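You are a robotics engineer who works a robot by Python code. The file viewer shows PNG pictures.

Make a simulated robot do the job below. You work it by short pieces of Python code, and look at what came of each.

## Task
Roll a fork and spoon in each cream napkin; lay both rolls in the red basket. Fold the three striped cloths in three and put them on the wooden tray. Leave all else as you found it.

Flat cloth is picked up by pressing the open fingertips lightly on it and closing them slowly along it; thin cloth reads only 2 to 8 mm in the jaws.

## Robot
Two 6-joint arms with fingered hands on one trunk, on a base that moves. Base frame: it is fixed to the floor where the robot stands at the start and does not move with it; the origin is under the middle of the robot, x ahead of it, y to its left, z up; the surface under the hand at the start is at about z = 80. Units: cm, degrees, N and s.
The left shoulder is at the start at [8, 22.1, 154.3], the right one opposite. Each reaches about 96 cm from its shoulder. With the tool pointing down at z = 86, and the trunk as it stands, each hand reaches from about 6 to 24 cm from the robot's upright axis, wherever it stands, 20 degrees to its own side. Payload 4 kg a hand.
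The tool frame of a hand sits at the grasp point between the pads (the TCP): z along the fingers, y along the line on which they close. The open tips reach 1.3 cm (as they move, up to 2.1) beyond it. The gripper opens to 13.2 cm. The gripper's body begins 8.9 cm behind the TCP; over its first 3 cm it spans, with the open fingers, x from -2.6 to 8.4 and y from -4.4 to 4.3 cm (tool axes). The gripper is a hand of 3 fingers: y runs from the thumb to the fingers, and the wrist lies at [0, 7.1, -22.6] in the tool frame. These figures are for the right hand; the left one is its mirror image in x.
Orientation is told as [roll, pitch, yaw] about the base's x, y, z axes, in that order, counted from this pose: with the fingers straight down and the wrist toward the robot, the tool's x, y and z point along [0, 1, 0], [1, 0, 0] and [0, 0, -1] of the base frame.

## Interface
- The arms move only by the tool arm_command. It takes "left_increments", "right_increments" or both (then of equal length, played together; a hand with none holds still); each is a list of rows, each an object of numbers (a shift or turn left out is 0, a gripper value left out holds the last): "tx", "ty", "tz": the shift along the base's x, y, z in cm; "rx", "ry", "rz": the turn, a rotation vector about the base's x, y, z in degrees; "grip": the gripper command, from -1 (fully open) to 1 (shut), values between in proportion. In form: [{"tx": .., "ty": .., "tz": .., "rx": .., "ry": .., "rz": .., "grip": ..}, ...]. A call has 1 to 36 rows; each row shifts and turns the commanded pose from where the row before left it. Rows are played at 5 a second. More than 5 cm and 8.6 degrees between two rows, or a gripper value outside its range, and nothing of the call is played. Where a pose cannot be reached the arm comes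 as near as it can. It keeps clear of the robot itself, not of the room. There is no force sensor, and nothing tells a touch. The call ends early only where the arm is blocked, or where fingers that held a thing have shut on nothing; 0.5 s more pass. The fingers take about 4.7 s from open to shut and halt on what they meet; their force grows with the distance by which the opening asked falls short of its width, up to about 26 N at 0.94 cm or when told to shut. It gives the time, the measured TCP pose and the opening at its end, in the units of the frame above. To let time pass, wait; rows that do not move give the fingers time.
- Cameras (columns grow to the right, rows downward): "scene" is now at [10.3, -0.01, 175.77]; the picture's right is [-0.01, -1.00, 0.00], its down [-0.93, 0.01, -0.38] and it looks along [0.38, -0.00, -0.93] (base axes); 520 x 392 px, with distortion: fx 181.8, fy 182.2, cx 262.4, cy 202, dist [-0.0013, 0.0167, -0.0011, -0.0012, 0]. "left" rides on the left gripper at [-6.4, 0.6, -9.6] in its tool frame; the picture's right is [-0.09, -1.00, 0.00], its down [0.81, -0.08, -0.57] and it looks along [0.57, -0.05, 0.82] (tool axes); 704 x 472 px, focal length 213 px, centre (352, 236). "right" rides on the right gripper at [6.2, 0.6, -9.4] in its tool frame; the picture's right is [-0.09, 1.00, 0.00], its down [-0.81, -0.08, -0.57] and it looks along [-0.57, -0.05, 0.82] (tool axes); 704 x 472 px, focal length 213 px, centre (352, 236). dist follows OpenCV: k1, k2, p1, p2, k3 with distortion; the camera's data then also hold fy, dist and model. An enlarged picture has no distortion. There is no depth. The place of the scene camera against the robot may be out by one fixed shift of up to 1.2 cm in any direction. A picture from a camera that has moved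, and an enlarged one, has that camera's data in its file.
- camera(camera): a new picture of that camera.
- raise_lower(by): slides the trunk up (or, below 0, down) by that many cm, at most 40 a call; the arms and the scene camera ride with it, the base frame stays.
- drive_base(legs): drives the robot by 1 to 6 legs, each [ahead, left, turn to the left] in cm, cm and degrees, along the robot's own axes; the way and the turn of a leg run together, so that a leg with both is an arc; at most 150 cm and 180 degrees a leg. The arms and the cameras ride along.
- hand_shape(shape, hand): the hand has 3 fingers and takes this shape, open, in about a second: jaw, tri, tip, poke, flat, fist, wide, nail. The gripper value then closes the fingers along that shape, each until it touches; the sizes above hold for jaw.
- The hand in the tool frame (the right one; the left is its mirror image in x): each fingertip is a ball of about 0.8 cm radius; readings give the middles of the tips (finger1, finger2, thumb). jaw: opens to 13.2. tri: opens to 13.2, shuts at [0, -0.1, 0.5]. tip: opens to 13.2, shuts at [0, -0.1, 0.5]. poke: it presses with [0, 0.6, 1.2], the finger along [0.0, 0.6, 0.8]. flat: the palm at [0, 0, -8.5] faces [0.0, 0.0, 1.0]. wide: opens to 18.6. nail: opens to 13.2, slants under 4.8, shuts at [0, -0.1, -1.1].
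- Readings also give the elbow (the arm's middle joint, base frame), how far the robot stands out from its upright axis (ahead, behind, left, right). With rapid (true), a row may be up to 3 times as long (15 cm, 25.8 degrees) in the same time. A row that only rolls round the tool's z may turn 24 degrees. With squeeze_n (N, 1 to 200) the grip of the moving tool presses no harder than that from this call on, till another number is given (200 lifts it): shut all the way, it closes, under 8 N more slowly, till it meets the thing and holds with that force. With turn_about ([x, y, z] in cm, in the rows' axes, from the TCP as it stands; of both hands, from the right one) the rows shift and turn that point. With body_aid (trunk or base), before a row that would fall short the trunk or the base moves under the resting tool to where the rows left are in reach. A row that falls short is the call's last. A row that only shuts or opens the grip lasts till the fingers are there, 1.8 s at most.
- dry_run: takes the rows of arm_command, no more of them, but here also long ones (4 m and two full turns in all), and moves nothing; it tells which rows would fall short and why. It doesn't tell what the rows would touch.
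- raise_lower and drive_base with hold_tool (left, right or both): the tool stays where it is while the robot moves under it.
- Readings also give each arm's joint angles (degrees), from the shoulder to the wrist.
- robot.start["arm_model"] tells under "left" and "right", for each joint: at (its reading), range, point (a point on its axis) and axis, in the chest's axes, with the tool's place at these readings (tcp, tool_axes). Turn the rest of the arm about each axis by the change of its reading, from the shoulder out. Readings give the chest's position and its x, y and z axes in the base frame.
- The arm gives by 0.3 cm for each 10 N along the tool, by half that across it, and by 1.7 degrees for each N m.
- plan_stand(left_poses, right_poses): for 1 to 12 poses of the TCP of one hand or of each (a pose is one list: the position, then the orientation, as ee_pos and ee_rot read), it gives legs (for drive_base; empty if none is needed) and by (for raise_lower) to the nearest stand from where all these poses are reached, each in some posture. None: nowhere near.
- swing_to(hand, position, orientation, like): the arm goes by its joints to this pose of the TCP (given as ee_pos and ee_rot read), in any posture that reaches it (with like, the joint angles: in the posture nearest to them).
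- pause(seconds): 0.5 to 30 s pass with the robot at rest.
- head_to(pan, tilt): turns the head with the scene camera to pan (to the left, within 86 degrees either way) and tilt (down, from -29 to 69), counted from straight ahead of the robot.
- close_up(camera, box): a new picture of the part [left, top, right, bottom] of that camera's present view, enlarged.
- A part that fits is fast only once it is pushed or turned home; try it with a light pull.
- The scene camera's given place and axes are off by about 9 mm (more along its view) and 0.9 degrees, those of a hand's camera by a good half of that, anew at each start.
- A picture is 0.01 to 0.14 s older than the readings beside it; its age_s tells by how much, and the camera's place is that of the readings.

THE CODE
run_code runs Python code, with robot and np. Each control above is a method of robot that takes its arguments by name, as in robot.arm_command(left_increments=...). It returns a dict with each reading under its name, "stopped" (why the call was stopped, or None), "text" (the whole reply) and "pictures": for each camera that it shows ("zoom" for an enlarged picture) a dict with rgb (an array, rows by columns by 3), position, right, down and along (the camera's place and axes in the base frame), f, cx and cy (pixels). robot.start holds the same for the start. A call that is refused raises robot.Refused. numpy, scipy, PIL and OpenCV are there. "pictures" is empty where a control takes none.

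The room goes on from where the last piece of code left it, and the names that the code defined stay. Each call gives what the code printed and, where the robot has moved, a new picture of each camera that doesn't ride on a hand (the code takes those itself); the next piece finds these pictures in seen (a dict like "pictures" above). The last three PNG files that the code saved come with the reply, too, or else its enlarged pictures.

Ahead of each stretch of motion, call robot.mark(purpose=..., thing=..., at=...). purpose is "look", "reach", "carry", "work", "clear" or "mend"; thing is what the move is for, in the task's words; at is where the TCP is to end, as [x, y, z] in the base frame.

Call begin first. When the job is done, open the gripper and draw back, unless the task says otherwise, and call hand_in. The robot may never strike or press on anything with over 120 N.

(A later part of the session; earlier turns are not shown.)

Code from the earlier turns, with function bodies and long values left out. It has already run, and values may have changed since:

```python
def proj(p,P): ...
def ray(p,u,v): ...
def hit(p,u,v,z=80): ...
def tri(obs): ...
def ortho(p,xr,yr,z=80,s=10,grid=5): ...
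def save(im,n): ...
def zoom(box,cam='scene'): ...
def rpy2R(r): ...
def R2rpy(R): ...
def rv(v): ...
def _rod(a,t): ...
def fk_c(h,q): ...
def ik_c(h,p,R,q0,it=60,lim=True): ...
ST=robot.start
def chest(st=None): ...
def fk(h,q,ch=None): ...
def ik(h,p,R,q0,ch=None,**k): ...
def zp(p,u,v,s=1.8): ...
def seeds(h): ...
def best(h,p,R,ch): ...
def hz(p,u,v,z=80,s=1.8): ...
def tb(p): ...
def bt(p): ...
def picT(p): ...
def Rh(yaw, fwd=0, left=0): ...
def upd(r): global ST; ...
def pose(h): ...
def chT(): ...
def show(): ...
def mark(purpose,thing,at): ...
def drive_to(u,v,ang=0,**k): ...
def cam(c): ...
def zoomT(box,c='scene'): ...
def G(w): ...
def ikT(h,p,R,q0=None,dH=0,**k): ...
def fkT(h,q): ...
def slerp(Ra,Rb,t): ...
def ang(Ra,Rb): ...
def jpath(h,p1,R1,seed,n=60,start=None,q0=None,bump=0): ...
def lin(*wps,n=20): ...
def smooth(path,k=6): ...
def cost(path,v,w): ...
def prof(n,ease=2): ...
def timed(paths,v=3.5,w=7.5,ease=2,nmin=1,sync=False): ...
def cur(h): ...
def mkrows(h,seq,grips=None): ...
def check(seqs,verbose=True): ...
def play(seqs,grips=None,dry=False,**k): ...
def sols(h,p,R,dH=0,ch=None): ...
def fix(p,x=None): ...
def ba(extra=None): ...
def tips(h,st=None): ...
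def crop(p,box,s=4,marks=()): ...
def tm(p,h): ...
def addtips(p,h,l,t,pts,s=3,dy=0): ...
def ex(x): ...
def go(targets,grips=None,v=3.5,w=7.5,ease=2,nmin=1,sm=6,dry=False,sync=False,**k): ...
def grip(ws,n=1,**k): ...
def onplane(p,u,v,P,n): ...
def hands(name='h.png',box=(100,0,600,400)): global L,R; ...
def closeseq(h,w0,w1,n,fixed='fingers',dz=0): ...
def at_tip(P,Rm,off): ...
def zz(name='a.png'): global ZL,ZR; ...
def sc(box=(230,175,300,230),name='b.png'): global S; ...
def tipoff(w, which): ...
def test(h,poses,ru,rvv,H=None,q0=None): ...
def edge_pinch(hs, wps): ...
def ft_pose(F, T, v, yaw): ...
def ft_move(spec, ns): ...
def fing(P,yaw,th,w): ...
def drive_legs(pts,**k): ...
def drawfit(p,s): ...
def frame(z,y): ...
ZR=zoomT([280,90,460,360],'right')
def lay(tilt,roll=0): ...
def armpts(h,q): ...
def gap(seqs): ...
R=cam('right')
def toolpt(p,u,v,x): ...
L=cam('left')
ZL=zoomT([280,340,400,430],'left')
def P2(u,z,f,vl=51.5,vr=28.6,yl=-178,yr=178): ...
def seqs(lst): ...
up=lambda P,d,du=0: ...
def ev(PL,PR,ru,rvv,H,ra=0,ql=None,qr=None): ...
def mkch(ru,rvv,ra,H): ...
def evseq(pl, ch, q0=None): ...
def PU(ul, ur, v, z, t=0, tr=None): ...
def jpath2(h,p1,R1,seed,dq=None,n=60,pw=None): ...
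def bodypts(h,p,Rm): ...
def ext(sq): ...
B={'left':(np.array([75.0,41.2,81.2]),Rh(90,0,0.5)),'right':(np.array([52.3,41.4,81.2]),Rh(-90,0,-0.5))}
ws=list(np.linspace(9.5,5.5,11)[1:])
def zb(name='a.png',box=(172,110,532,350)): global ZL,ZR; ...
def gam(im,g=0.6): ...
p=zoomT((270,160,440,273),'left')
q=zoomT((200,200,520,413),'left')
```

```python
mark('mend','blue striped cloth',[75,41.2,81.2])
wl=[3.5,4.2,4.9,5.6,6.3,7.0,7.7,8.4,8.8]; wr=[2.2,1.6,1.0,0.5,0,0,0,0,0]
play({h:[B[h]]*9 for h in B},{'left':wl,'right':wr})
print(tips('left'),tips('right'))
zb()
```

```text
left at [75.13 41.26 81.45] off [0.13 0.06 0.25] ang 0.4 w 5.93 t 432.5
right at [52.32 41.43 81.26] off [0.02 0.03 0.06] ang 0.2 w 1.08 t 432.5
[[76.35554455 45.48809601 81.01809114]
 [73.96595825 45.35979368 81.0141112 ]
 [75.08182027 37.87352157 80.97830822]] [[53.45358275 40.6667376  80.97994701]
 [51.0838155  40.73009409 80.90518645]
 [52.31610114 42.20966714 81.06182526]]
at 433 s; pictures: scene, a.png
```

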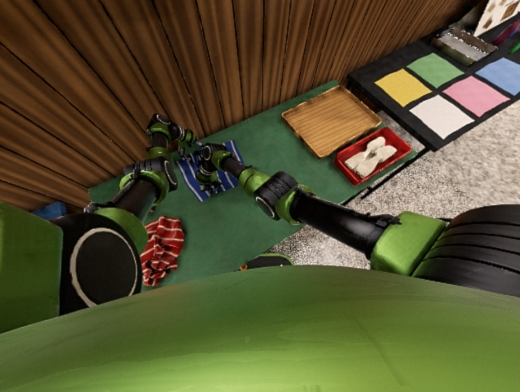

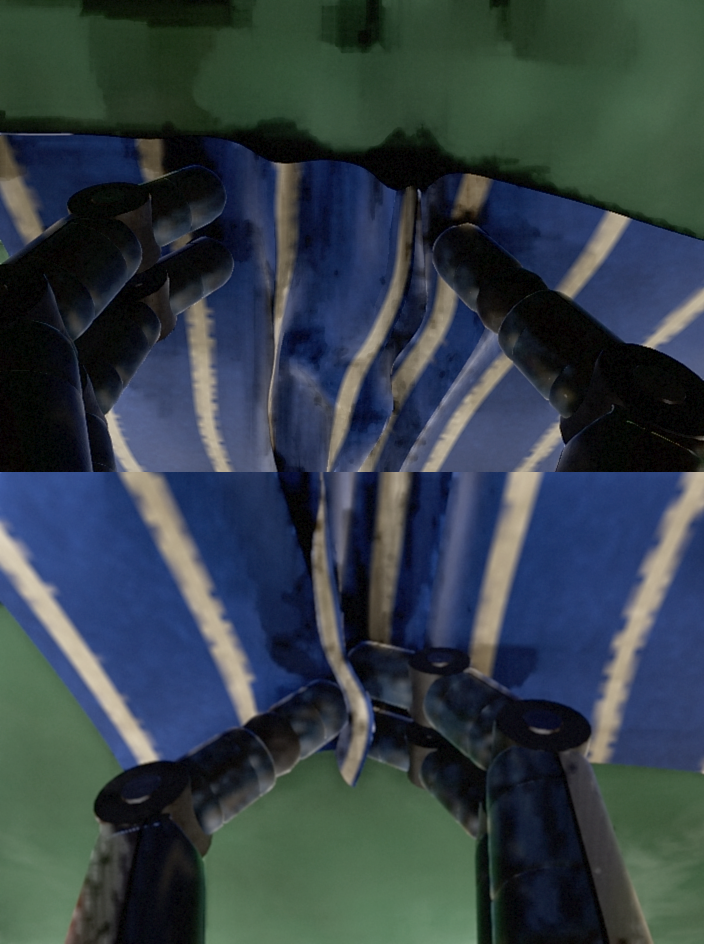

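```python
wr=[1.6,2.3,3.0,3.7,4.4,5.1,5.8,6.5,7.2,7.9,8.6,9.3,10,10.3,10.3,10.3]
wl=[max(8.8,w) for w in wr]
zr=[np.interp(w,[3,5.5],[81.15,81.36]) for w in wr]
sq={'left':[(np.array([75.0,41.2,81.38]),B['left'][1])]*len(wr),'right':[(np.array([52.3,41.4,z]),B['right'][1]) for z in zr]}
play(sq,{'left':wl,'right':wr})
print(tips('left'),tips('right'))
hands('h.png',(0,0,704,472))
save(gam(np.hstack([ortho(fix(L),(42,86),(12,58),80.3,14,2),ortho(fix(R),(42,86),(12,58),80.3,14,2)]),0.7),'c.png')
```

```text
left at [75.05 41.16 81.48] off [ 0.05 -0.04  0.1 ] ang 0.3 w 9.59 t 439.1
right at [52.42 41.38 81.5 ] off [ 0.12 -0.02  0.14] ang 0.2 w 7.71 t 439.1
[[76.21157926 46.57474008 81.05241968]
 [73.8518405  46.65123966 80.93460291]
 [75.05102999 35.63339299 80.8910213 ]] [[53.61442776 36.72679024 81.07270877]
 [51.25503778 36.88463629 81.02728255]
 [52.48709246 46.12101825 81.05873932]]
at 439 s; pictures: scene, h.png, c.png
```

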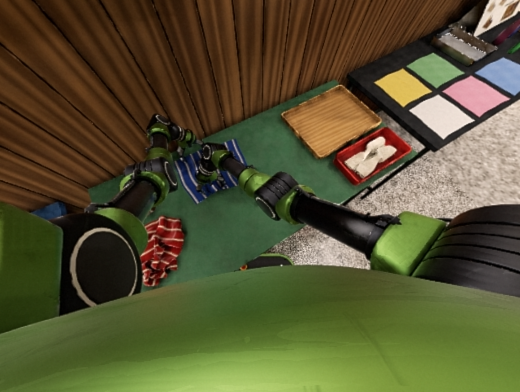

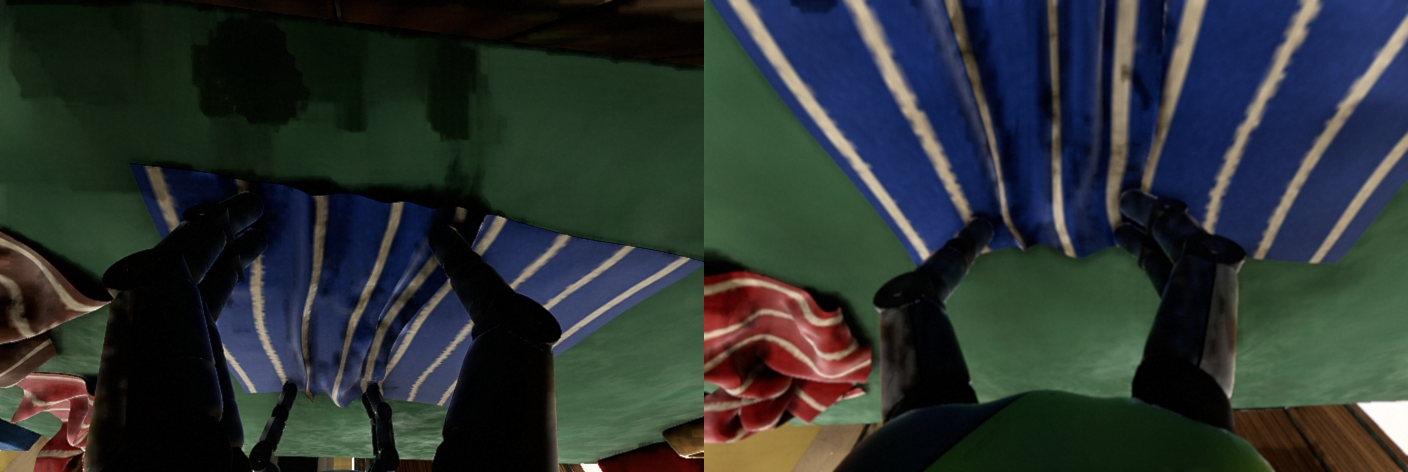

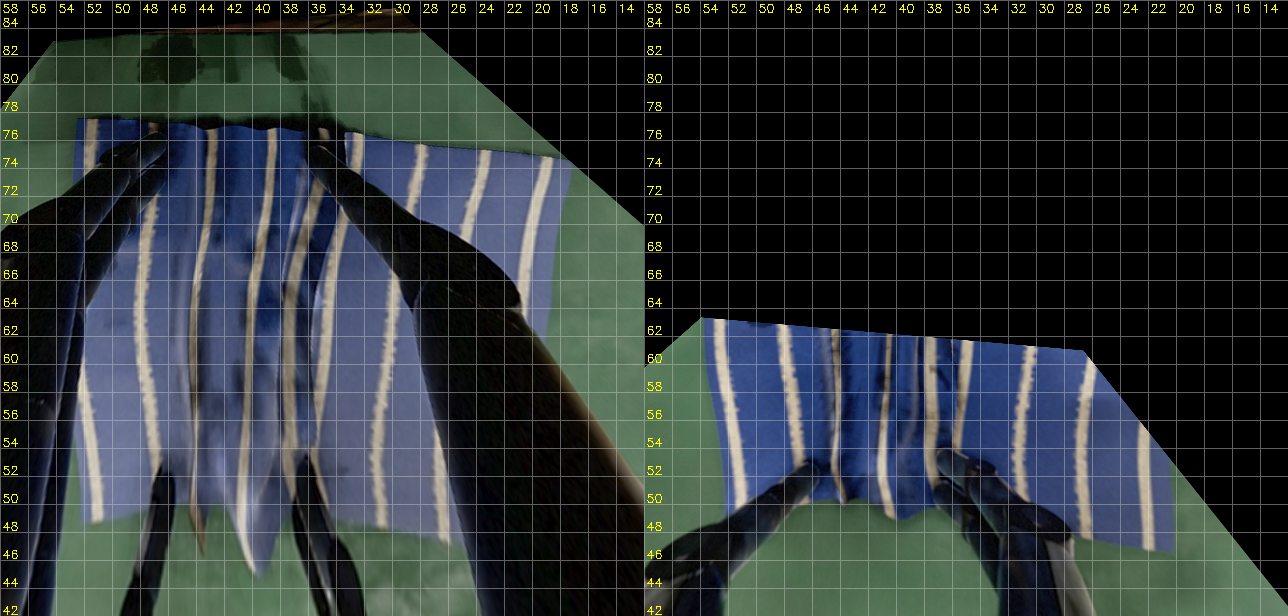

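```python
mark('reach','blue striped cloth',[50.4,31.9,81.2])
C={'left':(np.array([73.2,29.6,83.6]),Rh(84,0,0.5)),'right':(np.array([50.4,31.9,83.6]),Rh(-96,0,-0.5))}
T={h:[up(cur(h),2.8),up(C[h],0.8),C[h]] for h in C}
sq=go(T,v=2.0,dry=True); print(gap(sq)); n=len(sq['left'])
play(sq,{'left':[10.3]*2+[4.3]*(n-2),'right':[8]*2+[4.3]*(n-2)})
hands('h.png',(0,0,704,472))
save(gam(np.hstack([ortho(fix(L),(42,86),(12,58),80.2,14,2),ortho(fix(R),(42,86),(12,58),80.2,14,2)]),0.7),'c.png')
```

```text
left n 10 err 0.15 margin 10.1 jump 6.8 [  9.  54.   0.  12.  44. -62.  86.] zmin 82.0
right n 10 err 0.01 margin 29.0 jump 6.2 [-34.  31.   0.  56.  40. -82.  95.] zmin 81.9
18.7
left at [73.32 29.52 83.44] off [ 0.12 -0.08 -0.16] ang 0.2 w 4.28 t 441.9
right at [50.32 31.87 83.54] off [-0.08 -0.03 -0.06] ang 0.2 w 4.3 t 441.9
at 442 s; pictures: scene, h.png, c.png
```

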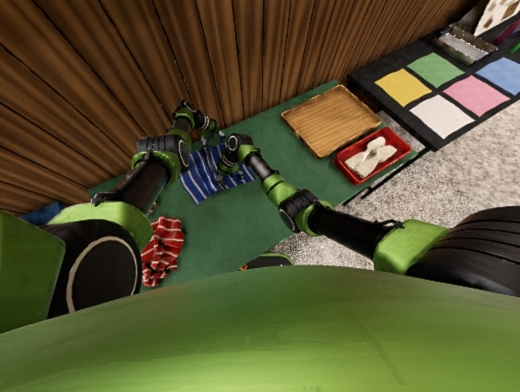

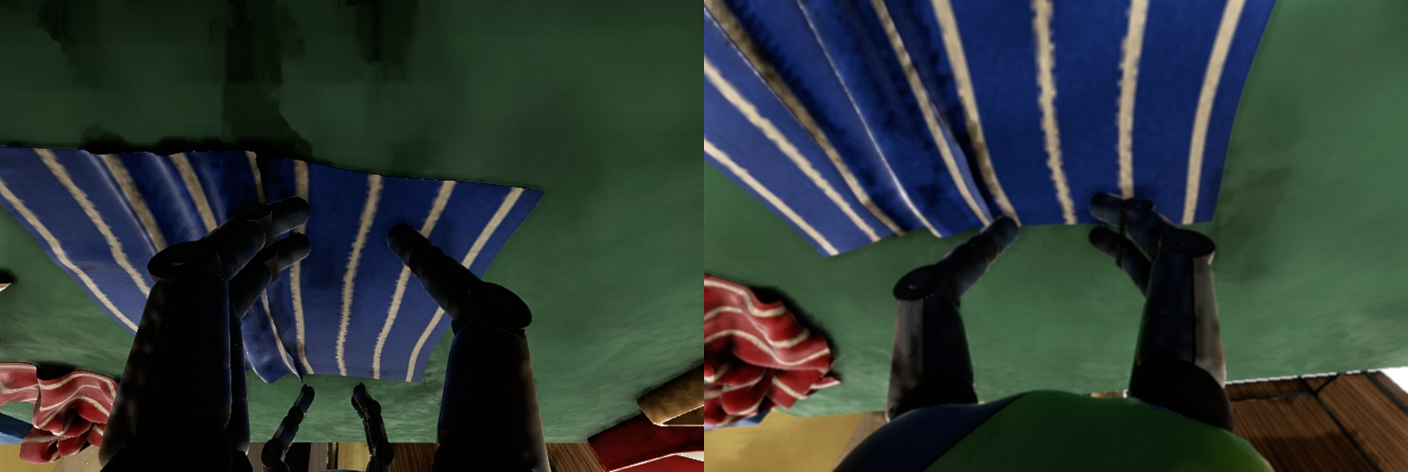

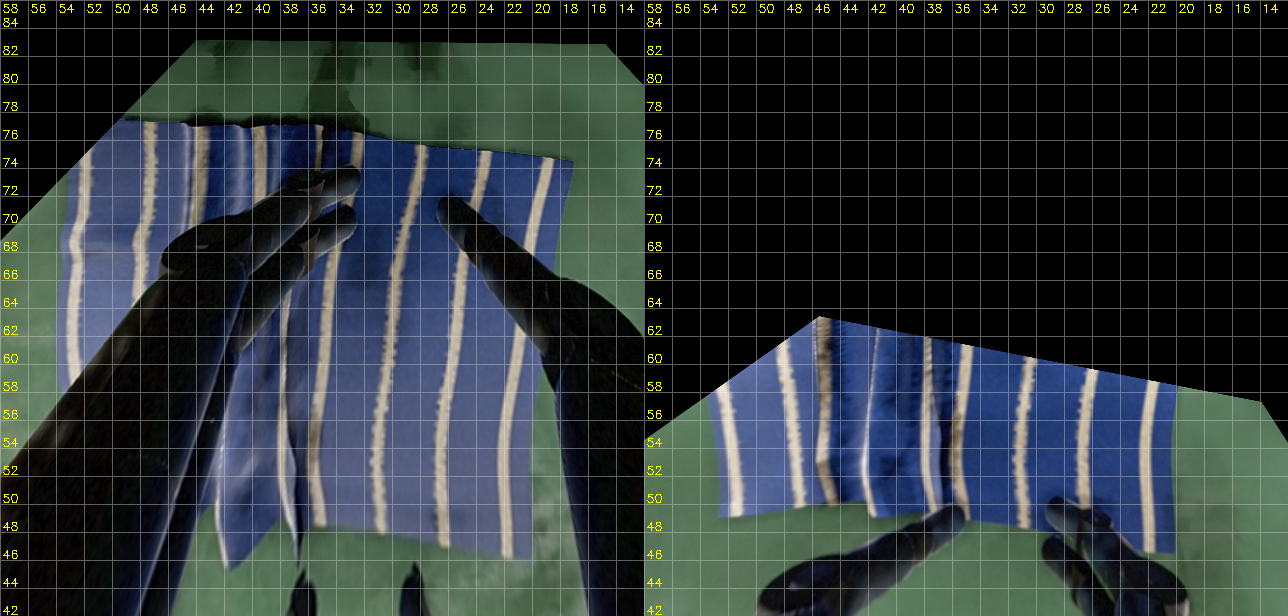

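```python
C={'left':(np.array([73.0,29.7,81.2]),Rh(83,3,0.5)),'right':(np.array([51.0,32.15,81.2]),Rh(-94,0,-0.5))}
sq=go({h:[C[h]] for h in C},v=1.0,ease=2,dry=True); r=play(sq,dry=True); show()
```

```text
left n 5 err 0.20 margin 10.1 jump 9.6 [  8.  52.   0.  12.  45. -58.  82.] zmin 81.2
right n 5 err 0.02 margin 33.4 jump 3.3 [-34.  34.   0.  46.  40. -78.  89.] zmin 81.2
every row is in reach
left fingertips at the last pose, as now bent (base frame): [[81.2, 1.2, 80.8], [79.1, 2.4, 80.6], [77.3, -3.4, 80.7]]
right fingertips at the last pose, as now bent (base frame): [[59.1, 6.8, 80.6], [57.0, 7.9, 80.7], [60.7, 12.8, 80.7]]
left [73.32 29.52 83.44] [ 0.  -0.3 83.9] w 4.28 jaw q [8.7, 49.8, 0.0, 21.7, 42.4, -65.5, 89.9]
right [50.32 31.87 83.54] [ -0.1  -0.4 -96.1] w 4.3 jaw q [-33.9, 30.1, 0.0, 57.7, 39.4, -82.5, 95.5]
robot [-2.19 45.76] -31.0 H 142.03 t 441.9
at 442 s; pictures: scene
```

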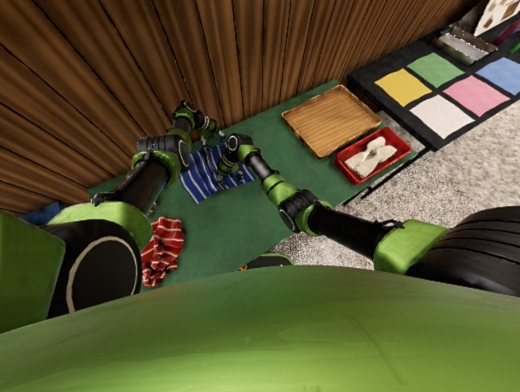

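```python
play(sq)
print(tips('left'),tips('right'))
mark('work','blue striped cloth',[47.5,32,108])
ws=[3.9,3.5,3.1,2.7,2.3,1.9]
play({h:[C[h]]*6 for h in C},{h:ws for h in C})
print(tips('left'),tips('right'))
zb()
```

```text
left at [73.2  29.58 81.52] off [ 0.2  -0.12  0.32] ang 0.5 w 4.32 t 443.4
right at [50.93 32.14 81.5 ] off [-0.07 -0.01  0.3 ] ang 0.3 w 4.28 t 443.4
[[74.76777299 32.21925758 81.0458842 ]
 [72.40577489 32.60029537 80.99714829]
 [72.8218172  26.62384792 81.1480942 ]] [[51.96062641 29.19935062 80.96565486]
 [49.54405842 29.33266982 80.99438067]
 [51.18569232 35.16143627 81.14871721]]
left at [73.13 29.63 81.31] off [ 0.13 -0.07  0.11] ang 0.2 w 1.61 t 446.3
right at [50.95 32.11 81.26] off [-0.05 -0.04  0.06] ang 0.3 w 1.24 t 446.3
[[74.42140278 30.74119597 81.06099543]
 [72.04329606 30.90291766 81.00307734]
 [72.99391327 28.45654977 81.17573615]] [[52.16330998 31.08301878 81.02525069]
 [49.66698885 31.22600827 81.00439754]
 [51.0043552  33.04457738 81.15019752]]
at 446 s; pictures: scene, a.png
```

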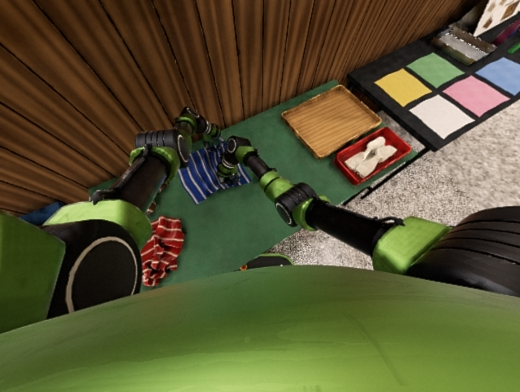

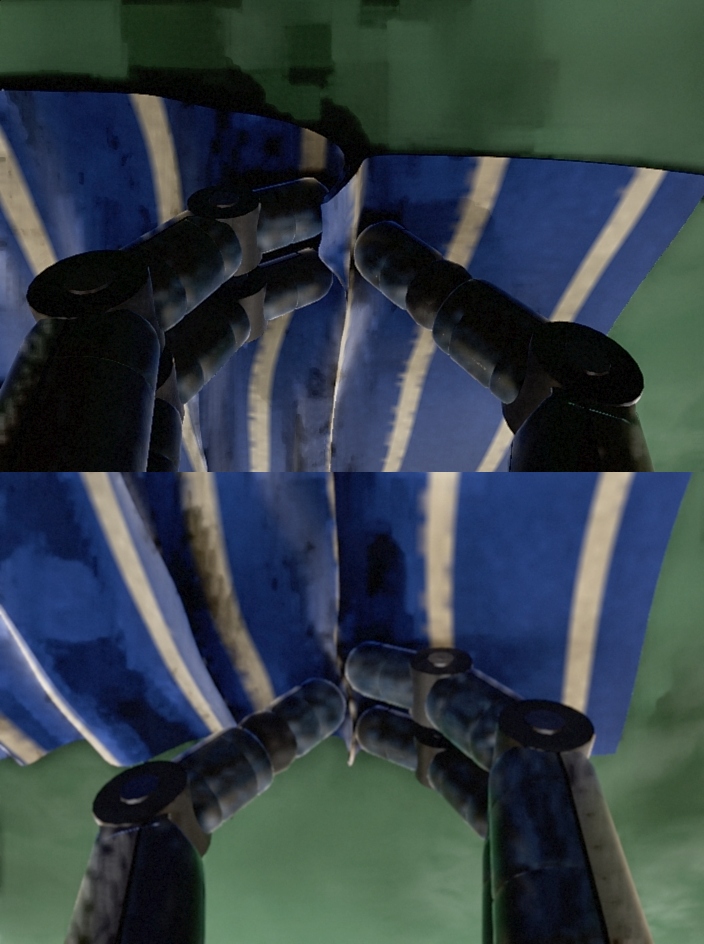

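```python
grip({'left':0,'right':0},2)
def PU(ul,ur,v,z,t=0,yl=90,yr=-90):
    return {'left':(np.array([ul,v,z]),rv([t,0,0])@Rh(yl)),'right':(np.array([ur,v,z]),rv([t,0,0])@Rh(yr))}
W=[PU(72,50,31.5,88,0,88,-90),PU(70.3,48.2,32,98,0,90,-89),PU(70.3,48.2,30,107,0,90,-89)]
T={h:[up(cur(h),2.5)]+[d[h] for d in W] for h in C}
sq=go(T,v=2.2,ease=3,dry=True); print(gap(sq))
rest=[PU(70.3,48.2,43.5,91.2,0,90,-89),PU(70.3,48.2,32.5,83,35,90,-89)]
print(evseq(W+rest,chT(),q0={h:np.array(ST[h+'_joint angles']) for h in C}))
```

```text
left at [73.15 29.67 81.3 ] off [ 0.15 -0.03  0.1 ] ang 0.2 w 1.13 t 447.4
right at [50.97 32.1  81.25] off [-0.03 -0.05  0.05] ang 0.3 w 0.87 t 447.4
left n 16 err 37.03 margin 0.0 jump 249.8 [   7.   50.    0.   65.   36.  -95. -172.] zmin 81.7
right n 16 err 0.30 margin 0.0 jump 5.0 [ -32.   35.    0.   89.   46. -115.  113.] zmin 81.7
18.1
None
at 447 s; pictures: scene
```

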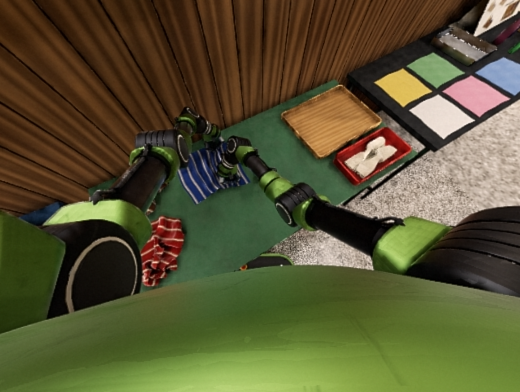

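```python
_ikT=ikT
def ikT(h,p,R,q0=None,dH=0,**k):
    q0=np.array(ST[h+'_joint angles'] if q0 is None else q0,float)
    q,e=_ikT(h,p,R,q0,dH=dH,**k)
    if (e>0.3 or np.abs(q-q0).max()>60) and q0[3]<25:
        s=q0.copy(); d=25-s[3]; s[3]=25; s[1]-=d/2; s[5]-=d/2; q2,e2=_ikT(h,p,R,s,dH=dH,**k)
        if e2<=max(e,0.3): return q2,e2
    return q,e
W=[PU(72,50,32,88,0,88,-90),PU(71,48.9,36,98,0,90,-89),PU(71,48.9,34,107,0,90,-89)]
T={h:[up(cur(h),2.5,-0.2)]+[d[h] for d in W] for h in C}
sq=go(T,v=2.2,ease=3,dry=True); print(gap(sq))
for t in(20,28,35):
  rest=[PU(71,48.9,47.5,91.2,0,90,-89),PU(71,48.9,36.5,83,t,90,-89)]
  print(t,evseq(W+rest,chT(),q0={'left':np.array([9,45,0,35,42,-70,90.]),'right':np.array(ST['right_joint angles'])}))
```

```text
left n 16 err 0.05 margin 10.1 jump 14.1 [  12.   40.    0.   80.   38. -102.  123.] zmin 81.7
right n 16 err 0.01 margin 2.5 jump 4.8 [ -36.   36.    0.   87.   44. -112.  115.] zmin 81.7
17.5
20 {'mg': (13, 3), 'gap': np.float64(15.2), 'ez': 111, 'ql': array([ 10.,  38.,   0.,  51.,  39., -78., 104.]), 'qr': array([-34.,  31.,   0.,  63.,  40., -92.,  95.])}
28 {'mg': (13, 3), 'gap': np.float64(15.2), 'ez': 111, 'ql': array([ 10.,  38.,   0.,  51.,  39., -78., 104.]), 'qr': array([-34.,  31.,   0.,  63.,  40., -92.,  95.])}
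35 None
at 447 s; pictures: none, as the robot has not moved
```

```python
play(sq)
hands('h.png',(0,0,704,472)); sc((130,70,310,240),'b.png')
```

```text
left at [ 70.98  34.02 106.93] off [-0.02  0.02 -0.07] ang 0.2 w 0.87 t 451.4
right at [ 48.87  33.96 106.89] off [-0.03 -0.04 -0.11] ang 0.2 w 0.81 t 451.4
at 452 s; pictures: scene, h.png, b.png
```

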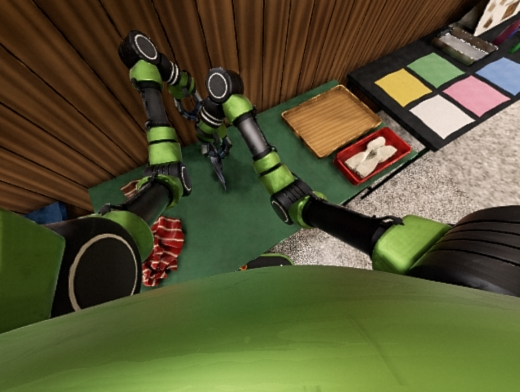

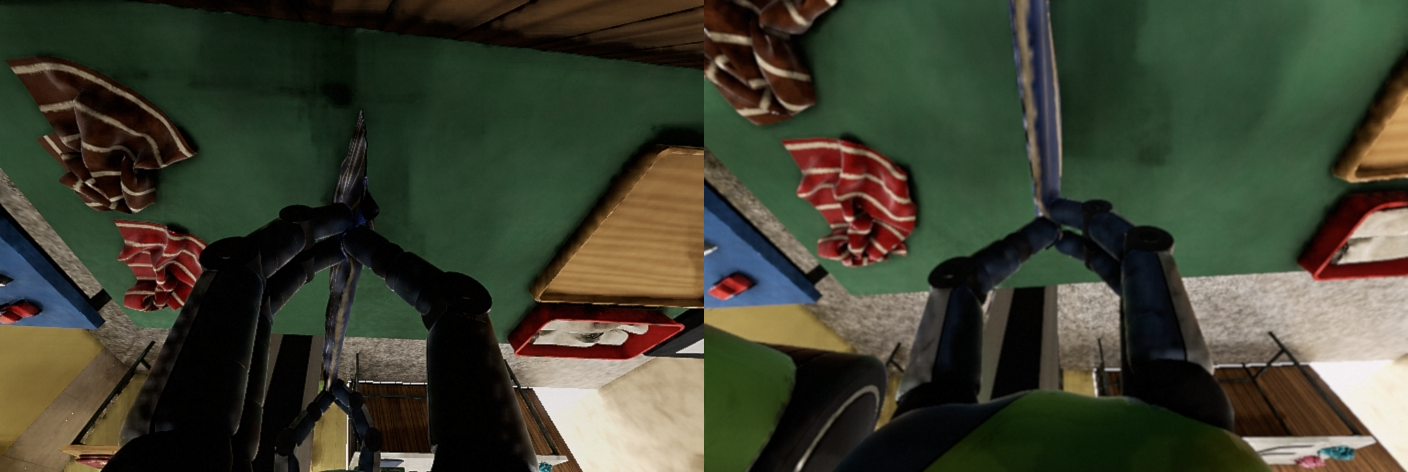

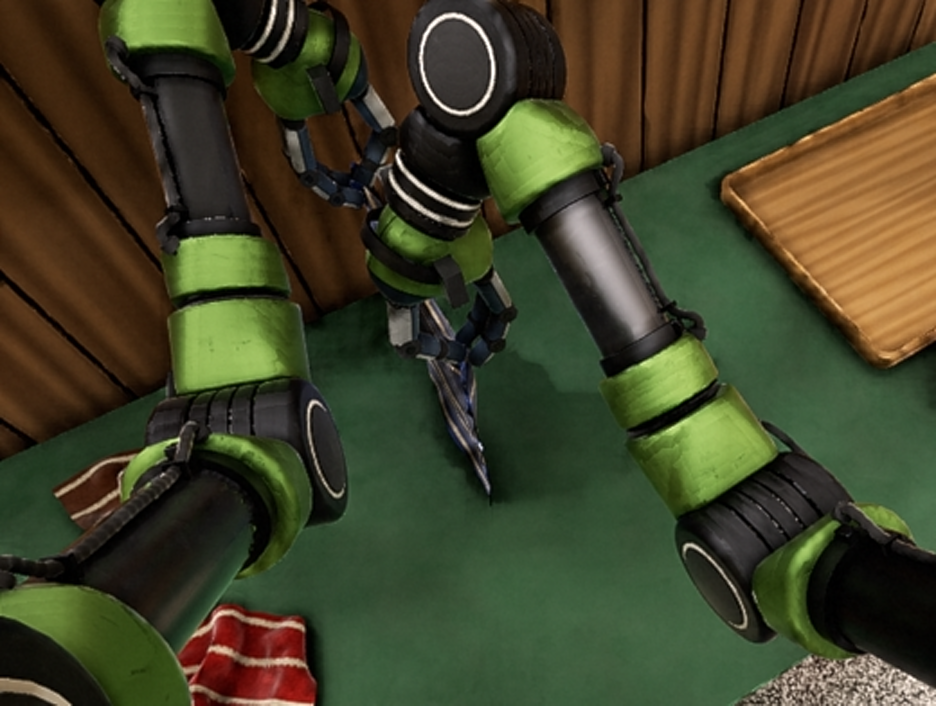

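```python
def hitp(p,x,y,ax,val):
    a=hit(p,x,y,0); o=np.array(p['position']); t=(val-o[ax])/(a[ax]-o[ax]); return o+t*(a-o)
print(hitp(*zp(fix(S),490,497),0,46.3), hitp(fix(L),361,111,0,73.7))
W=[PU(71,48.9,37,104.5,0,90,-89),PU(71,48.9,44,98,0,90,-89),PU(71,48.9,49,92.3,0,90,-89)]
T={h:[d[h] for d in W] for h in C}
sq=go(T,v=1.2,ease=4,dry=True); print(gap(sq))
```

```text
[46.3        36.61976167 86.03767634] [73.7        32.11519732 64.55508917]
left n 22 err 0.01 margin 13.2 jump 1.4 [ 27.  28.   0.  75.  40. -97. 102.] zmin 92.3
right n 22 err 0.02 margin 2.7 jump 1.9 [-50.  35.   0.  63.  38. -85. 109.] zmin 92.3
14.3
at 452 s; pictures: none, as the robot has not moved
```

```python
W=[PU(71,48.9,36,105,0,90,-89),PU(71,48.9,42.5,98,0,90,-89),PU(71,48.9,48,92.2,0,90,-89)]
T={h:[d[h] for d in W] for h in C}
go(T,v=1.2,ease=4)
def lk(ur=(40,82),vr=(18,60),z=80.3):
    hands('h.png',(0,0,704,472)); im=np.hstack([L['rgb'],R['rgb']]); save(gam(im,0.7),'h.png')
lk(); sc((150,110,270,220),'b.png')
```

```text
left at [70.95 48.03 92.08] off [-0.05  0.03 -0.12] ang 0.2 w 0.85 t 456.7
right at [48.76 47.95 92.08] off [-0.14 -0.05 -0.12] ang 0.3 w 0.81 t 456.7
at 457 s; pictures: scene, h.png, b.png
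```

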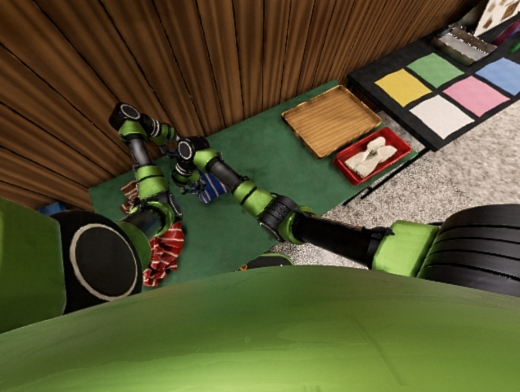

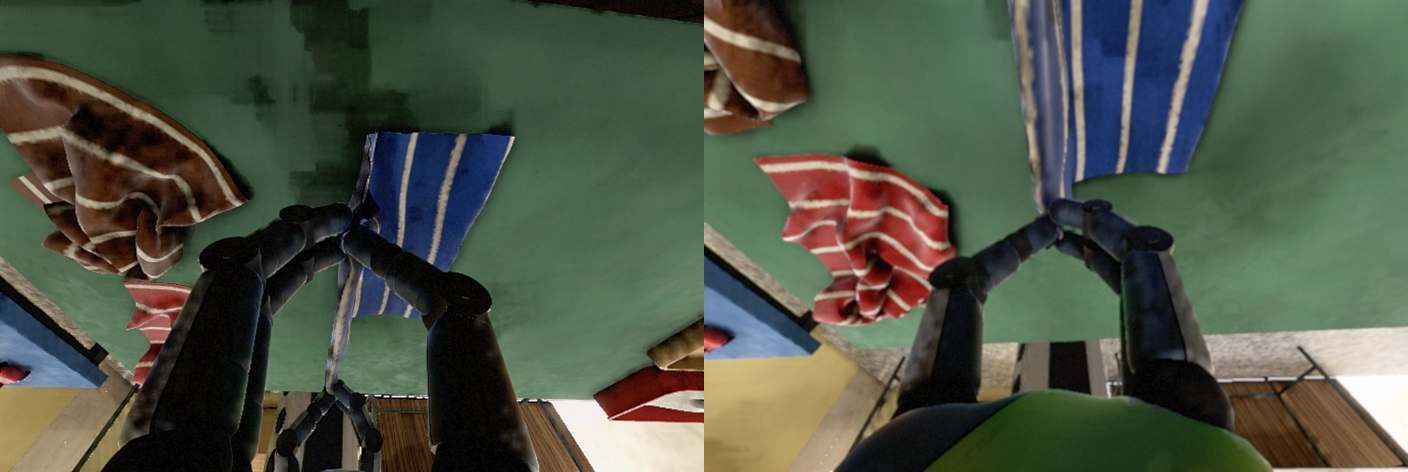

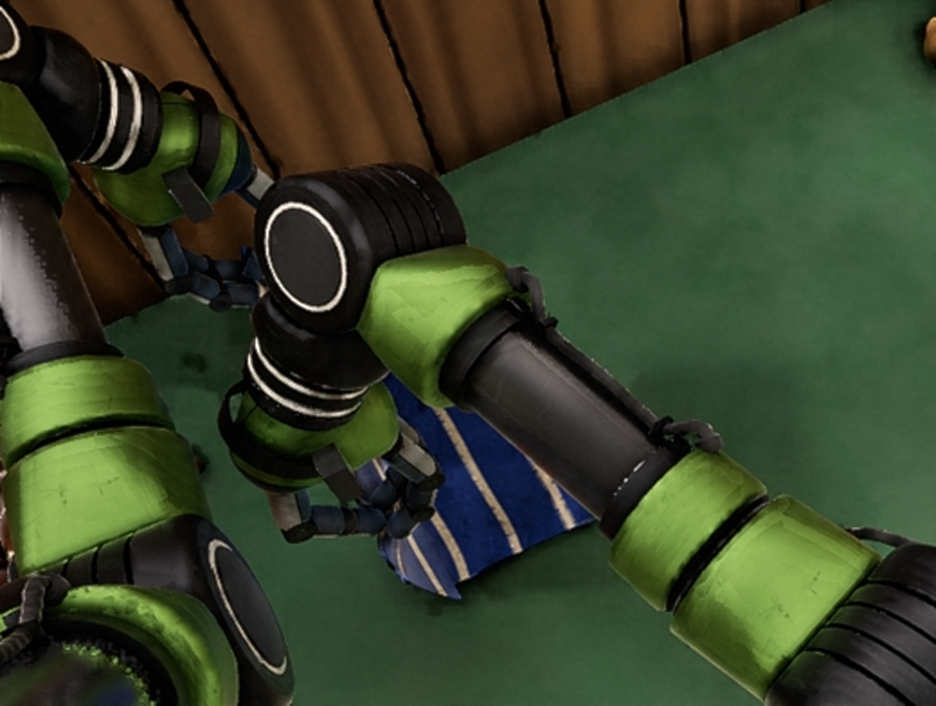

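```python
def oo(ur=(40,82),vr=(22,58),z=80.25,s=16,name='c.png'):
    save(gam(np.hstack([ortho(fix(L),ur,vr,z,s,2),ortho(fix(R),ur,vr,z,s,2)]),0.7),name)
oo()
```

```text
at 457 s; pictures: c.png
```

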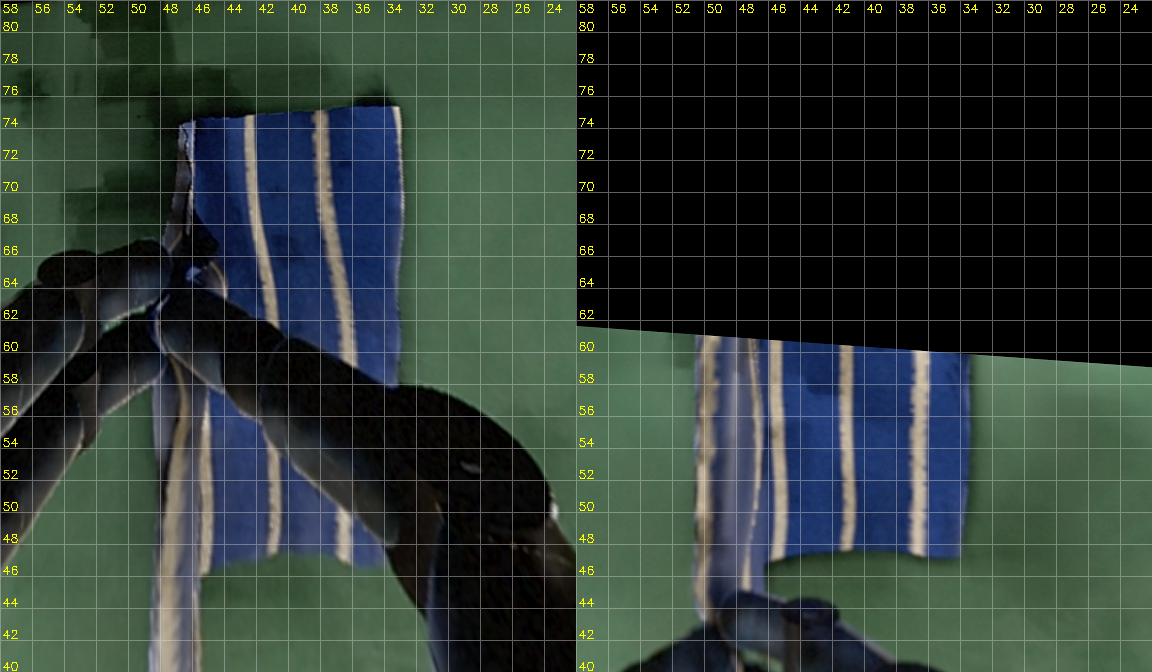

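```python
print(tri([zp(fix(S),460,598),(fix(R),362,205)]))
q0={h:np.array(ST[h+'_joint angles']) for h in C}
for v in(33,36,39):
  for du in(0,1.5):
    for t in(0,10,20):
        print(v,du,t,evseq([PU(71+du,48.9+du,v,111.5,t,90,-89)],chT(),q0))
```

```text
(array([45.69836989, 46.58957231, 83.177487  ]), [0.4110459072587029, 0.41104590725870765])
33 0 0 None
33 0 10 {'mg': (6, 2), 'gap': np.float64(16.2), 'ez': 115, 'ql': array([   7.,   46.,    0.,   78.,   29., -109.,  127.]), 'qr': array([ -31.,   38.,    0.,   89.,   57., -113.,  119.])}
33 0 20 {'mg': (4, 5), 'gap': np.float64(15.4), 'ez': 114, 'ql': array([   4.,   49.,    0.,   72.,   19., -111.,  126.]), 'qr': array([ -27.,   37.,    0.,   87.,   67., -110.,  118.])}
33 1.5 0 None
33 1.5 10 {'mg': (8, 3), 'gap': np.float64(16.4), 'ez': 116, 'ql': array([   8.,   48.,    0.,   74.,   29., -107.,  125.]), 'qr': array([ -31.,   40.,    0.,   85.,   56., -112.,  117.])}
33 1.5 20 {'mg': (6, 6), 'gap': np.float64(15.9), 'ez': 115, 'ql': array([   4.,   51.,    0.,   68.,   19., -109.,  125.]), 'qr': array([ -27.,   39.,    0.,   83.,   66., -109.,  117.])}
36 0 0 None
36 0 10 {'mg': (4, 4), 'gap': np.float64(14.9), 'ez': 115, 'ql': array([  10.,   45.,    0.,   81.,   30., -111.,  126.]), 'qr': array([ -34.,   38.,    0.,   89.,   55., -111.,  121.])}
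36 0 20 {'mg': (1, 8), 'gap': np.float64(14.0), 'ez': 114, 'ql': array([   6.,   47.,    0.,   76.,   20., -114.,  124.]), 'qr': array([ -30.,   37.,    0.,   88.,   65., -107.,  119.])}
36 1.5 0 {'mg': (9, 1), 'gap': np.float64(16.1), 'ez': 117, 'ql': array([  14.,   44.,    0.,   80.,   40., -106.,  125.]), 'qr': array([ -37.,   42.,    0.,   85.,   45., -114.,  119.])}
36 1.5 10 {'mg': (5, 5), 'gap': np.float64(15.3), 'ez': 116, 'ql': array([  10.,   47.,    0.,   77.,   30., -110.,  124.]), 'qr': array([ -34.,   40.,    0.,   85.,   55., -110.,  119.])}
36 1.5 20 {'mg': (3, 8), 'gap': np.float64(14.5), 'ez': 115, 'ql': array([   7.,   49.,    0.,   72.,   20., -112.,  123.]), 'qr': array([ -30.,   39.,    0.,   84.,   65., -107.,  118.])}
39 0 0 {'mg': (5, 2), 'gap': np.float64(14.9), 'ez': 116, 'ql': array([  16.,   41.,    0.,   87.,   41., -110.,  125.]), 'qr': array([ -41.,   41.,    0.,   87.,   44., -113.,  122.])}
39 0 10 {'mg': (2, 6), 'gap': np.float64(13.6), 'ez': 115, 'ql': array([  13.,   43.,    0.,   84.,   31., -113.,  124.]), 'qr': array([ -37.,   39.,    0.,   88.,   54., -109.,  122.])}
39 0 20 None
39 1.5 0 {'mg': (6, 3), 'gap': np.float64(15.0), 'ez': 117, 'ql': array([  17.,   43.,    0.,   83.,   41., -109.,  124.]), 'qr': array([ -40.,   43.,    0.,   83.,   43., -112.,  120.])}
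39 1.5 10 {'mg': (3, 7), 'gap': np.float64(14.0), 'ez': 116, 'ql': array([  13.,   45.,    0.,   80.,   31., -112.,  123.]), 'qr': array([ -37.,   41.,    0.,   84.,   54., -108.,  120.])}
39 1.5 20 {'mg': (1, 11), 'gap': np.float64(13.1), 'ez': 115, 'ql': array([   9.,   47.,    0.,   76.,   20., -114.,  122.]), 'qr': array([ -33.,   39.,    0.,   84.,   63., -104.,  119.])}
at 457 s; pictures: none, as the robot has not moved
```

```python
mark('mend','blue striped cloth',[50,35,111.5])
W=[PU(71.5,49.4,41,101,3,90,-89),PU(72.2,50.1,35,111.7,8,90,-89)]
T={h:[d[h] for d in W] for h in C}
go(T,v=2.2,ease=3)
lk(); sc((150,90,280,220),'b.png'); zb()
```

```text
left at [ 72.13  35.06 111.65] off [-0.07  0.06 -0.05] ang 0.2 w 0.85 t 460.1
right at [ 49.95  34.99 111.58] off [-0.15 -0.01 -0.12] ang 0.2 w 0.81 t 460.1
at 461 s; pictures: scene, h.png, b.png, a.png
```

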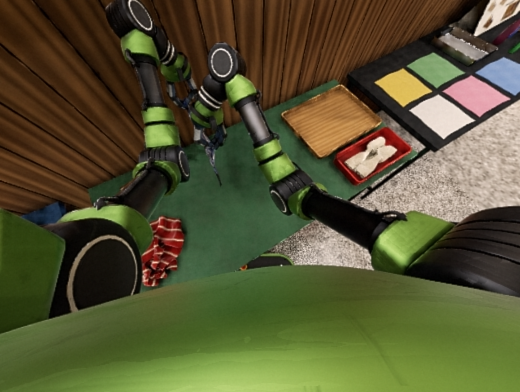

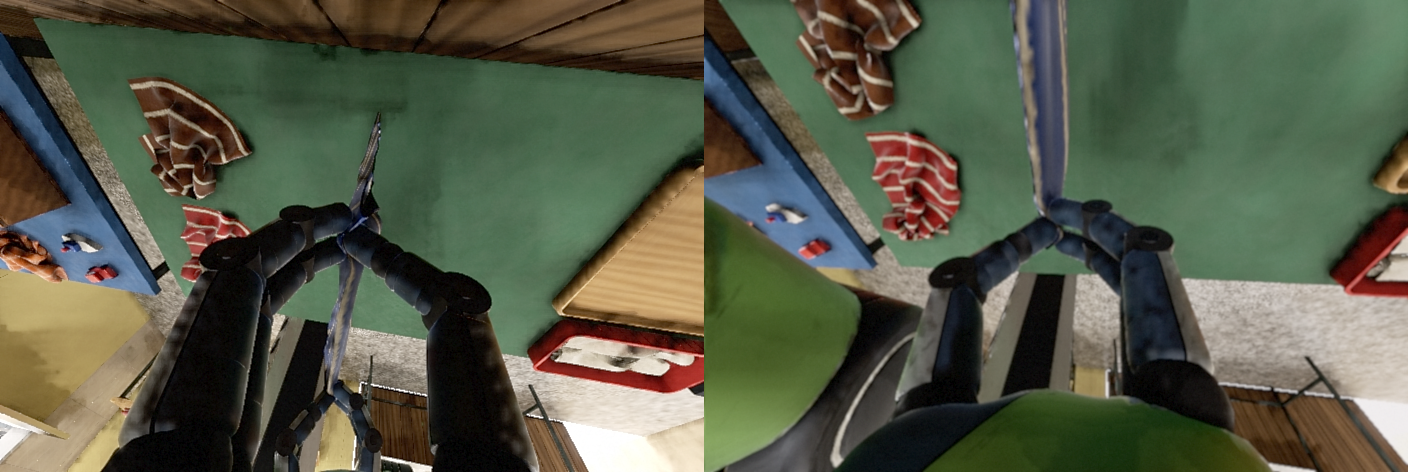

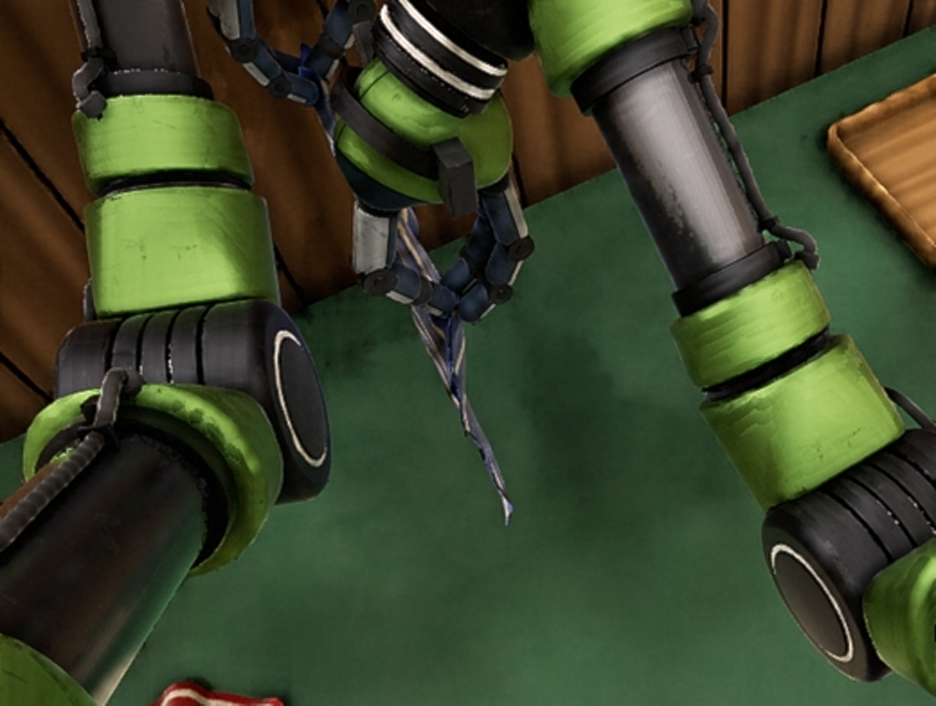

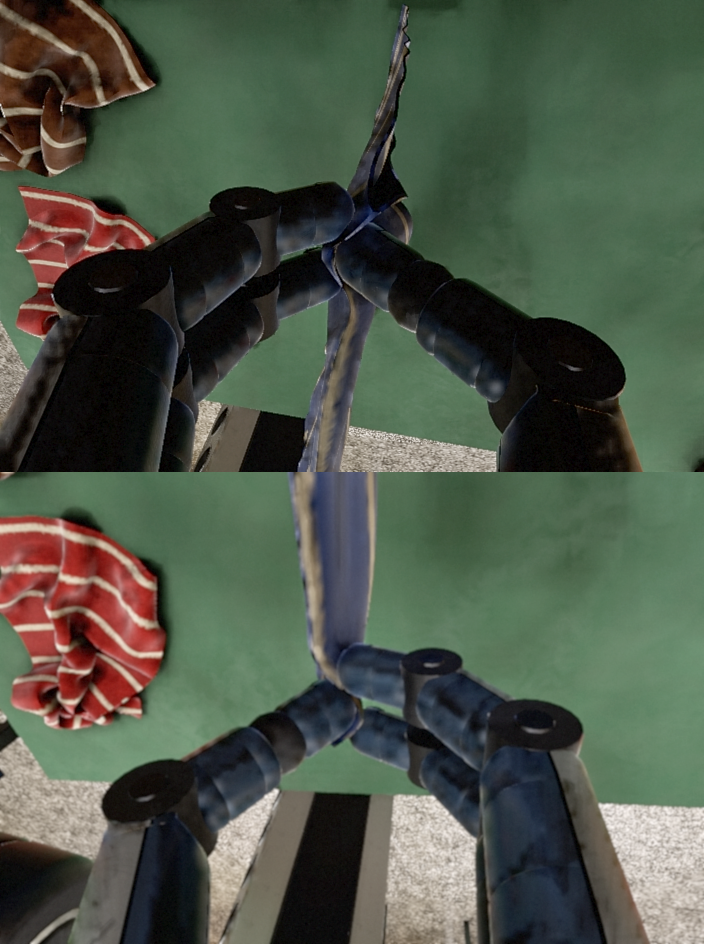

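```python
mark('work','blue striped cloth',[49,48,93.8])
W=[PU(72,49.9,32.5,109.6,10,90,-89),PU(71.8,49.7,33.5,108,9,90,-89),PU(71.5,49.4,38,105.3,6,90,-89),PU(70.8,48.7,48.5,93.8,0,90,-89)]
T={h:[d[h] for d in W] for h in C}
sq=go(T,v=1.1,ease=4,dry=True); print(gap(sq))
play(sq)
lk(); oo(); sc((150,110,270,220),'b.png')
```

```text
left n 28 err 0.02 margin 6.4 jump 2.2 [ 26.  28.   0.  77.  40. -99. 104.] zmin 93.8
right n 28 err 0.02 margin 2.9 jump 1.5 [-50.  35.   0.  67.  38. -87. 111.] zmin 93.8
14.3
left at [70.72 48.51 93.72] off [-0.08  0.01 -0.08] ang 0.1 w 0.85 t 467.6
right at [48.54 48.46 93.7 ] off [-0.16 -0.04 -0.1 ] ang 0.3 w 0.81 t 467.6
at 468 s; pictures: scene, h.png, c.png, b.png
```

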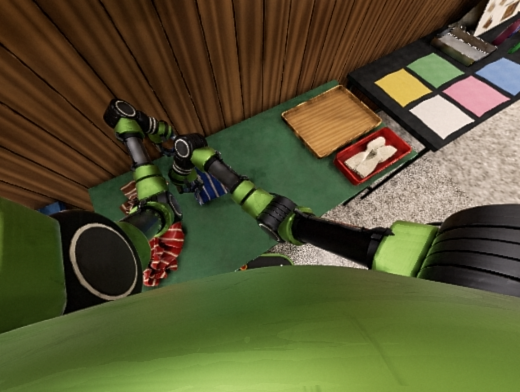

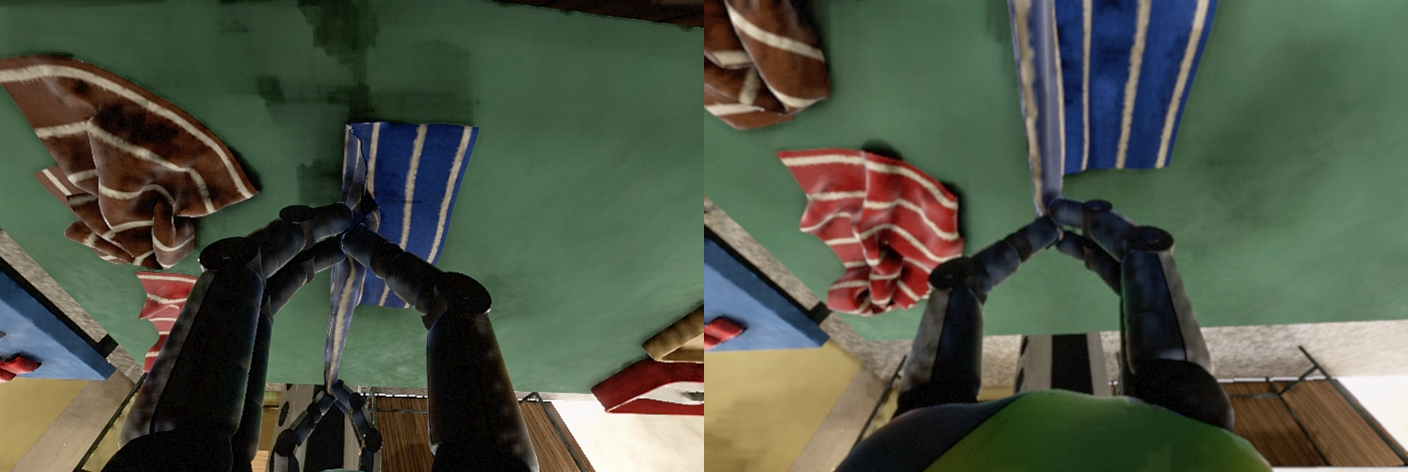

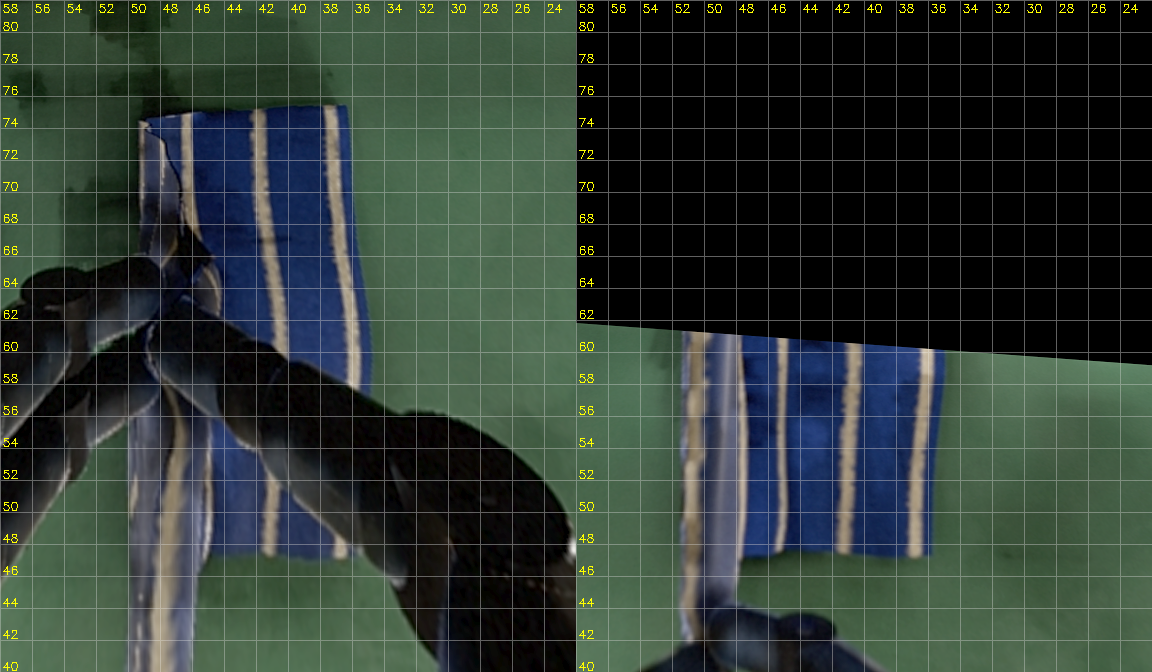

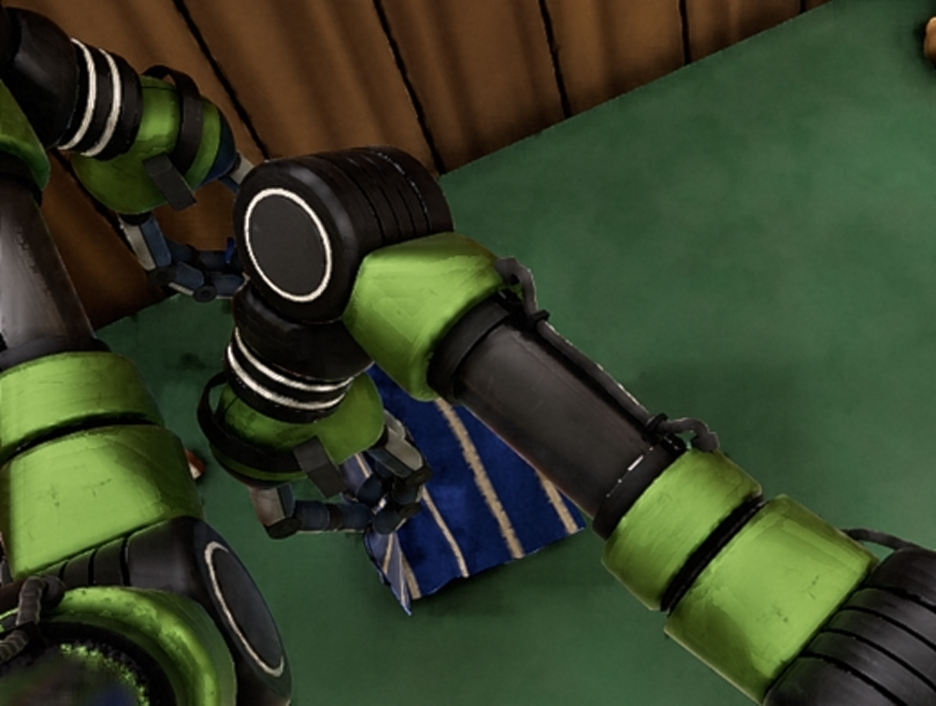

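```python
W=[PU(71.6,49.5,46.8,90.4,3,90,-89),PU(72.2,50.1,39,84.4,17,90,-89),PU(72.3,50.2,36.4,82.8,24,90,-89)]
T={h:[d[h] for d in W] for h in C}
sq=go(T,v=1.0,w=4,ease=4,dry=True); print(gap(sq))
play(sq)
lk(); oo(z=81); sc((150,110,270,220),'b.png')
```

```text
left n 21 err 0.01 margin 16.5 jump 5.3 [  6.  50.   0.  21.  16. -65. 109.] zmin 82.8
right n 21 err 0.02 margin 27.7 jump 3.1 [-29.  37.   0.  35.  65. -84.  73.] zmin 82.8
14.4
left at [72.22 36.34 82.75] off [-0.08 -0.06 -0.05] ang 0.3 w 0.76 t 472.9
right at [50.04 36.36 82.67] off [-0.16 -0.04 -0.13] ang 0.4 w 0.81 t 472.9
at 473 s; pictures: scene, h.png, c.png, b.png
```

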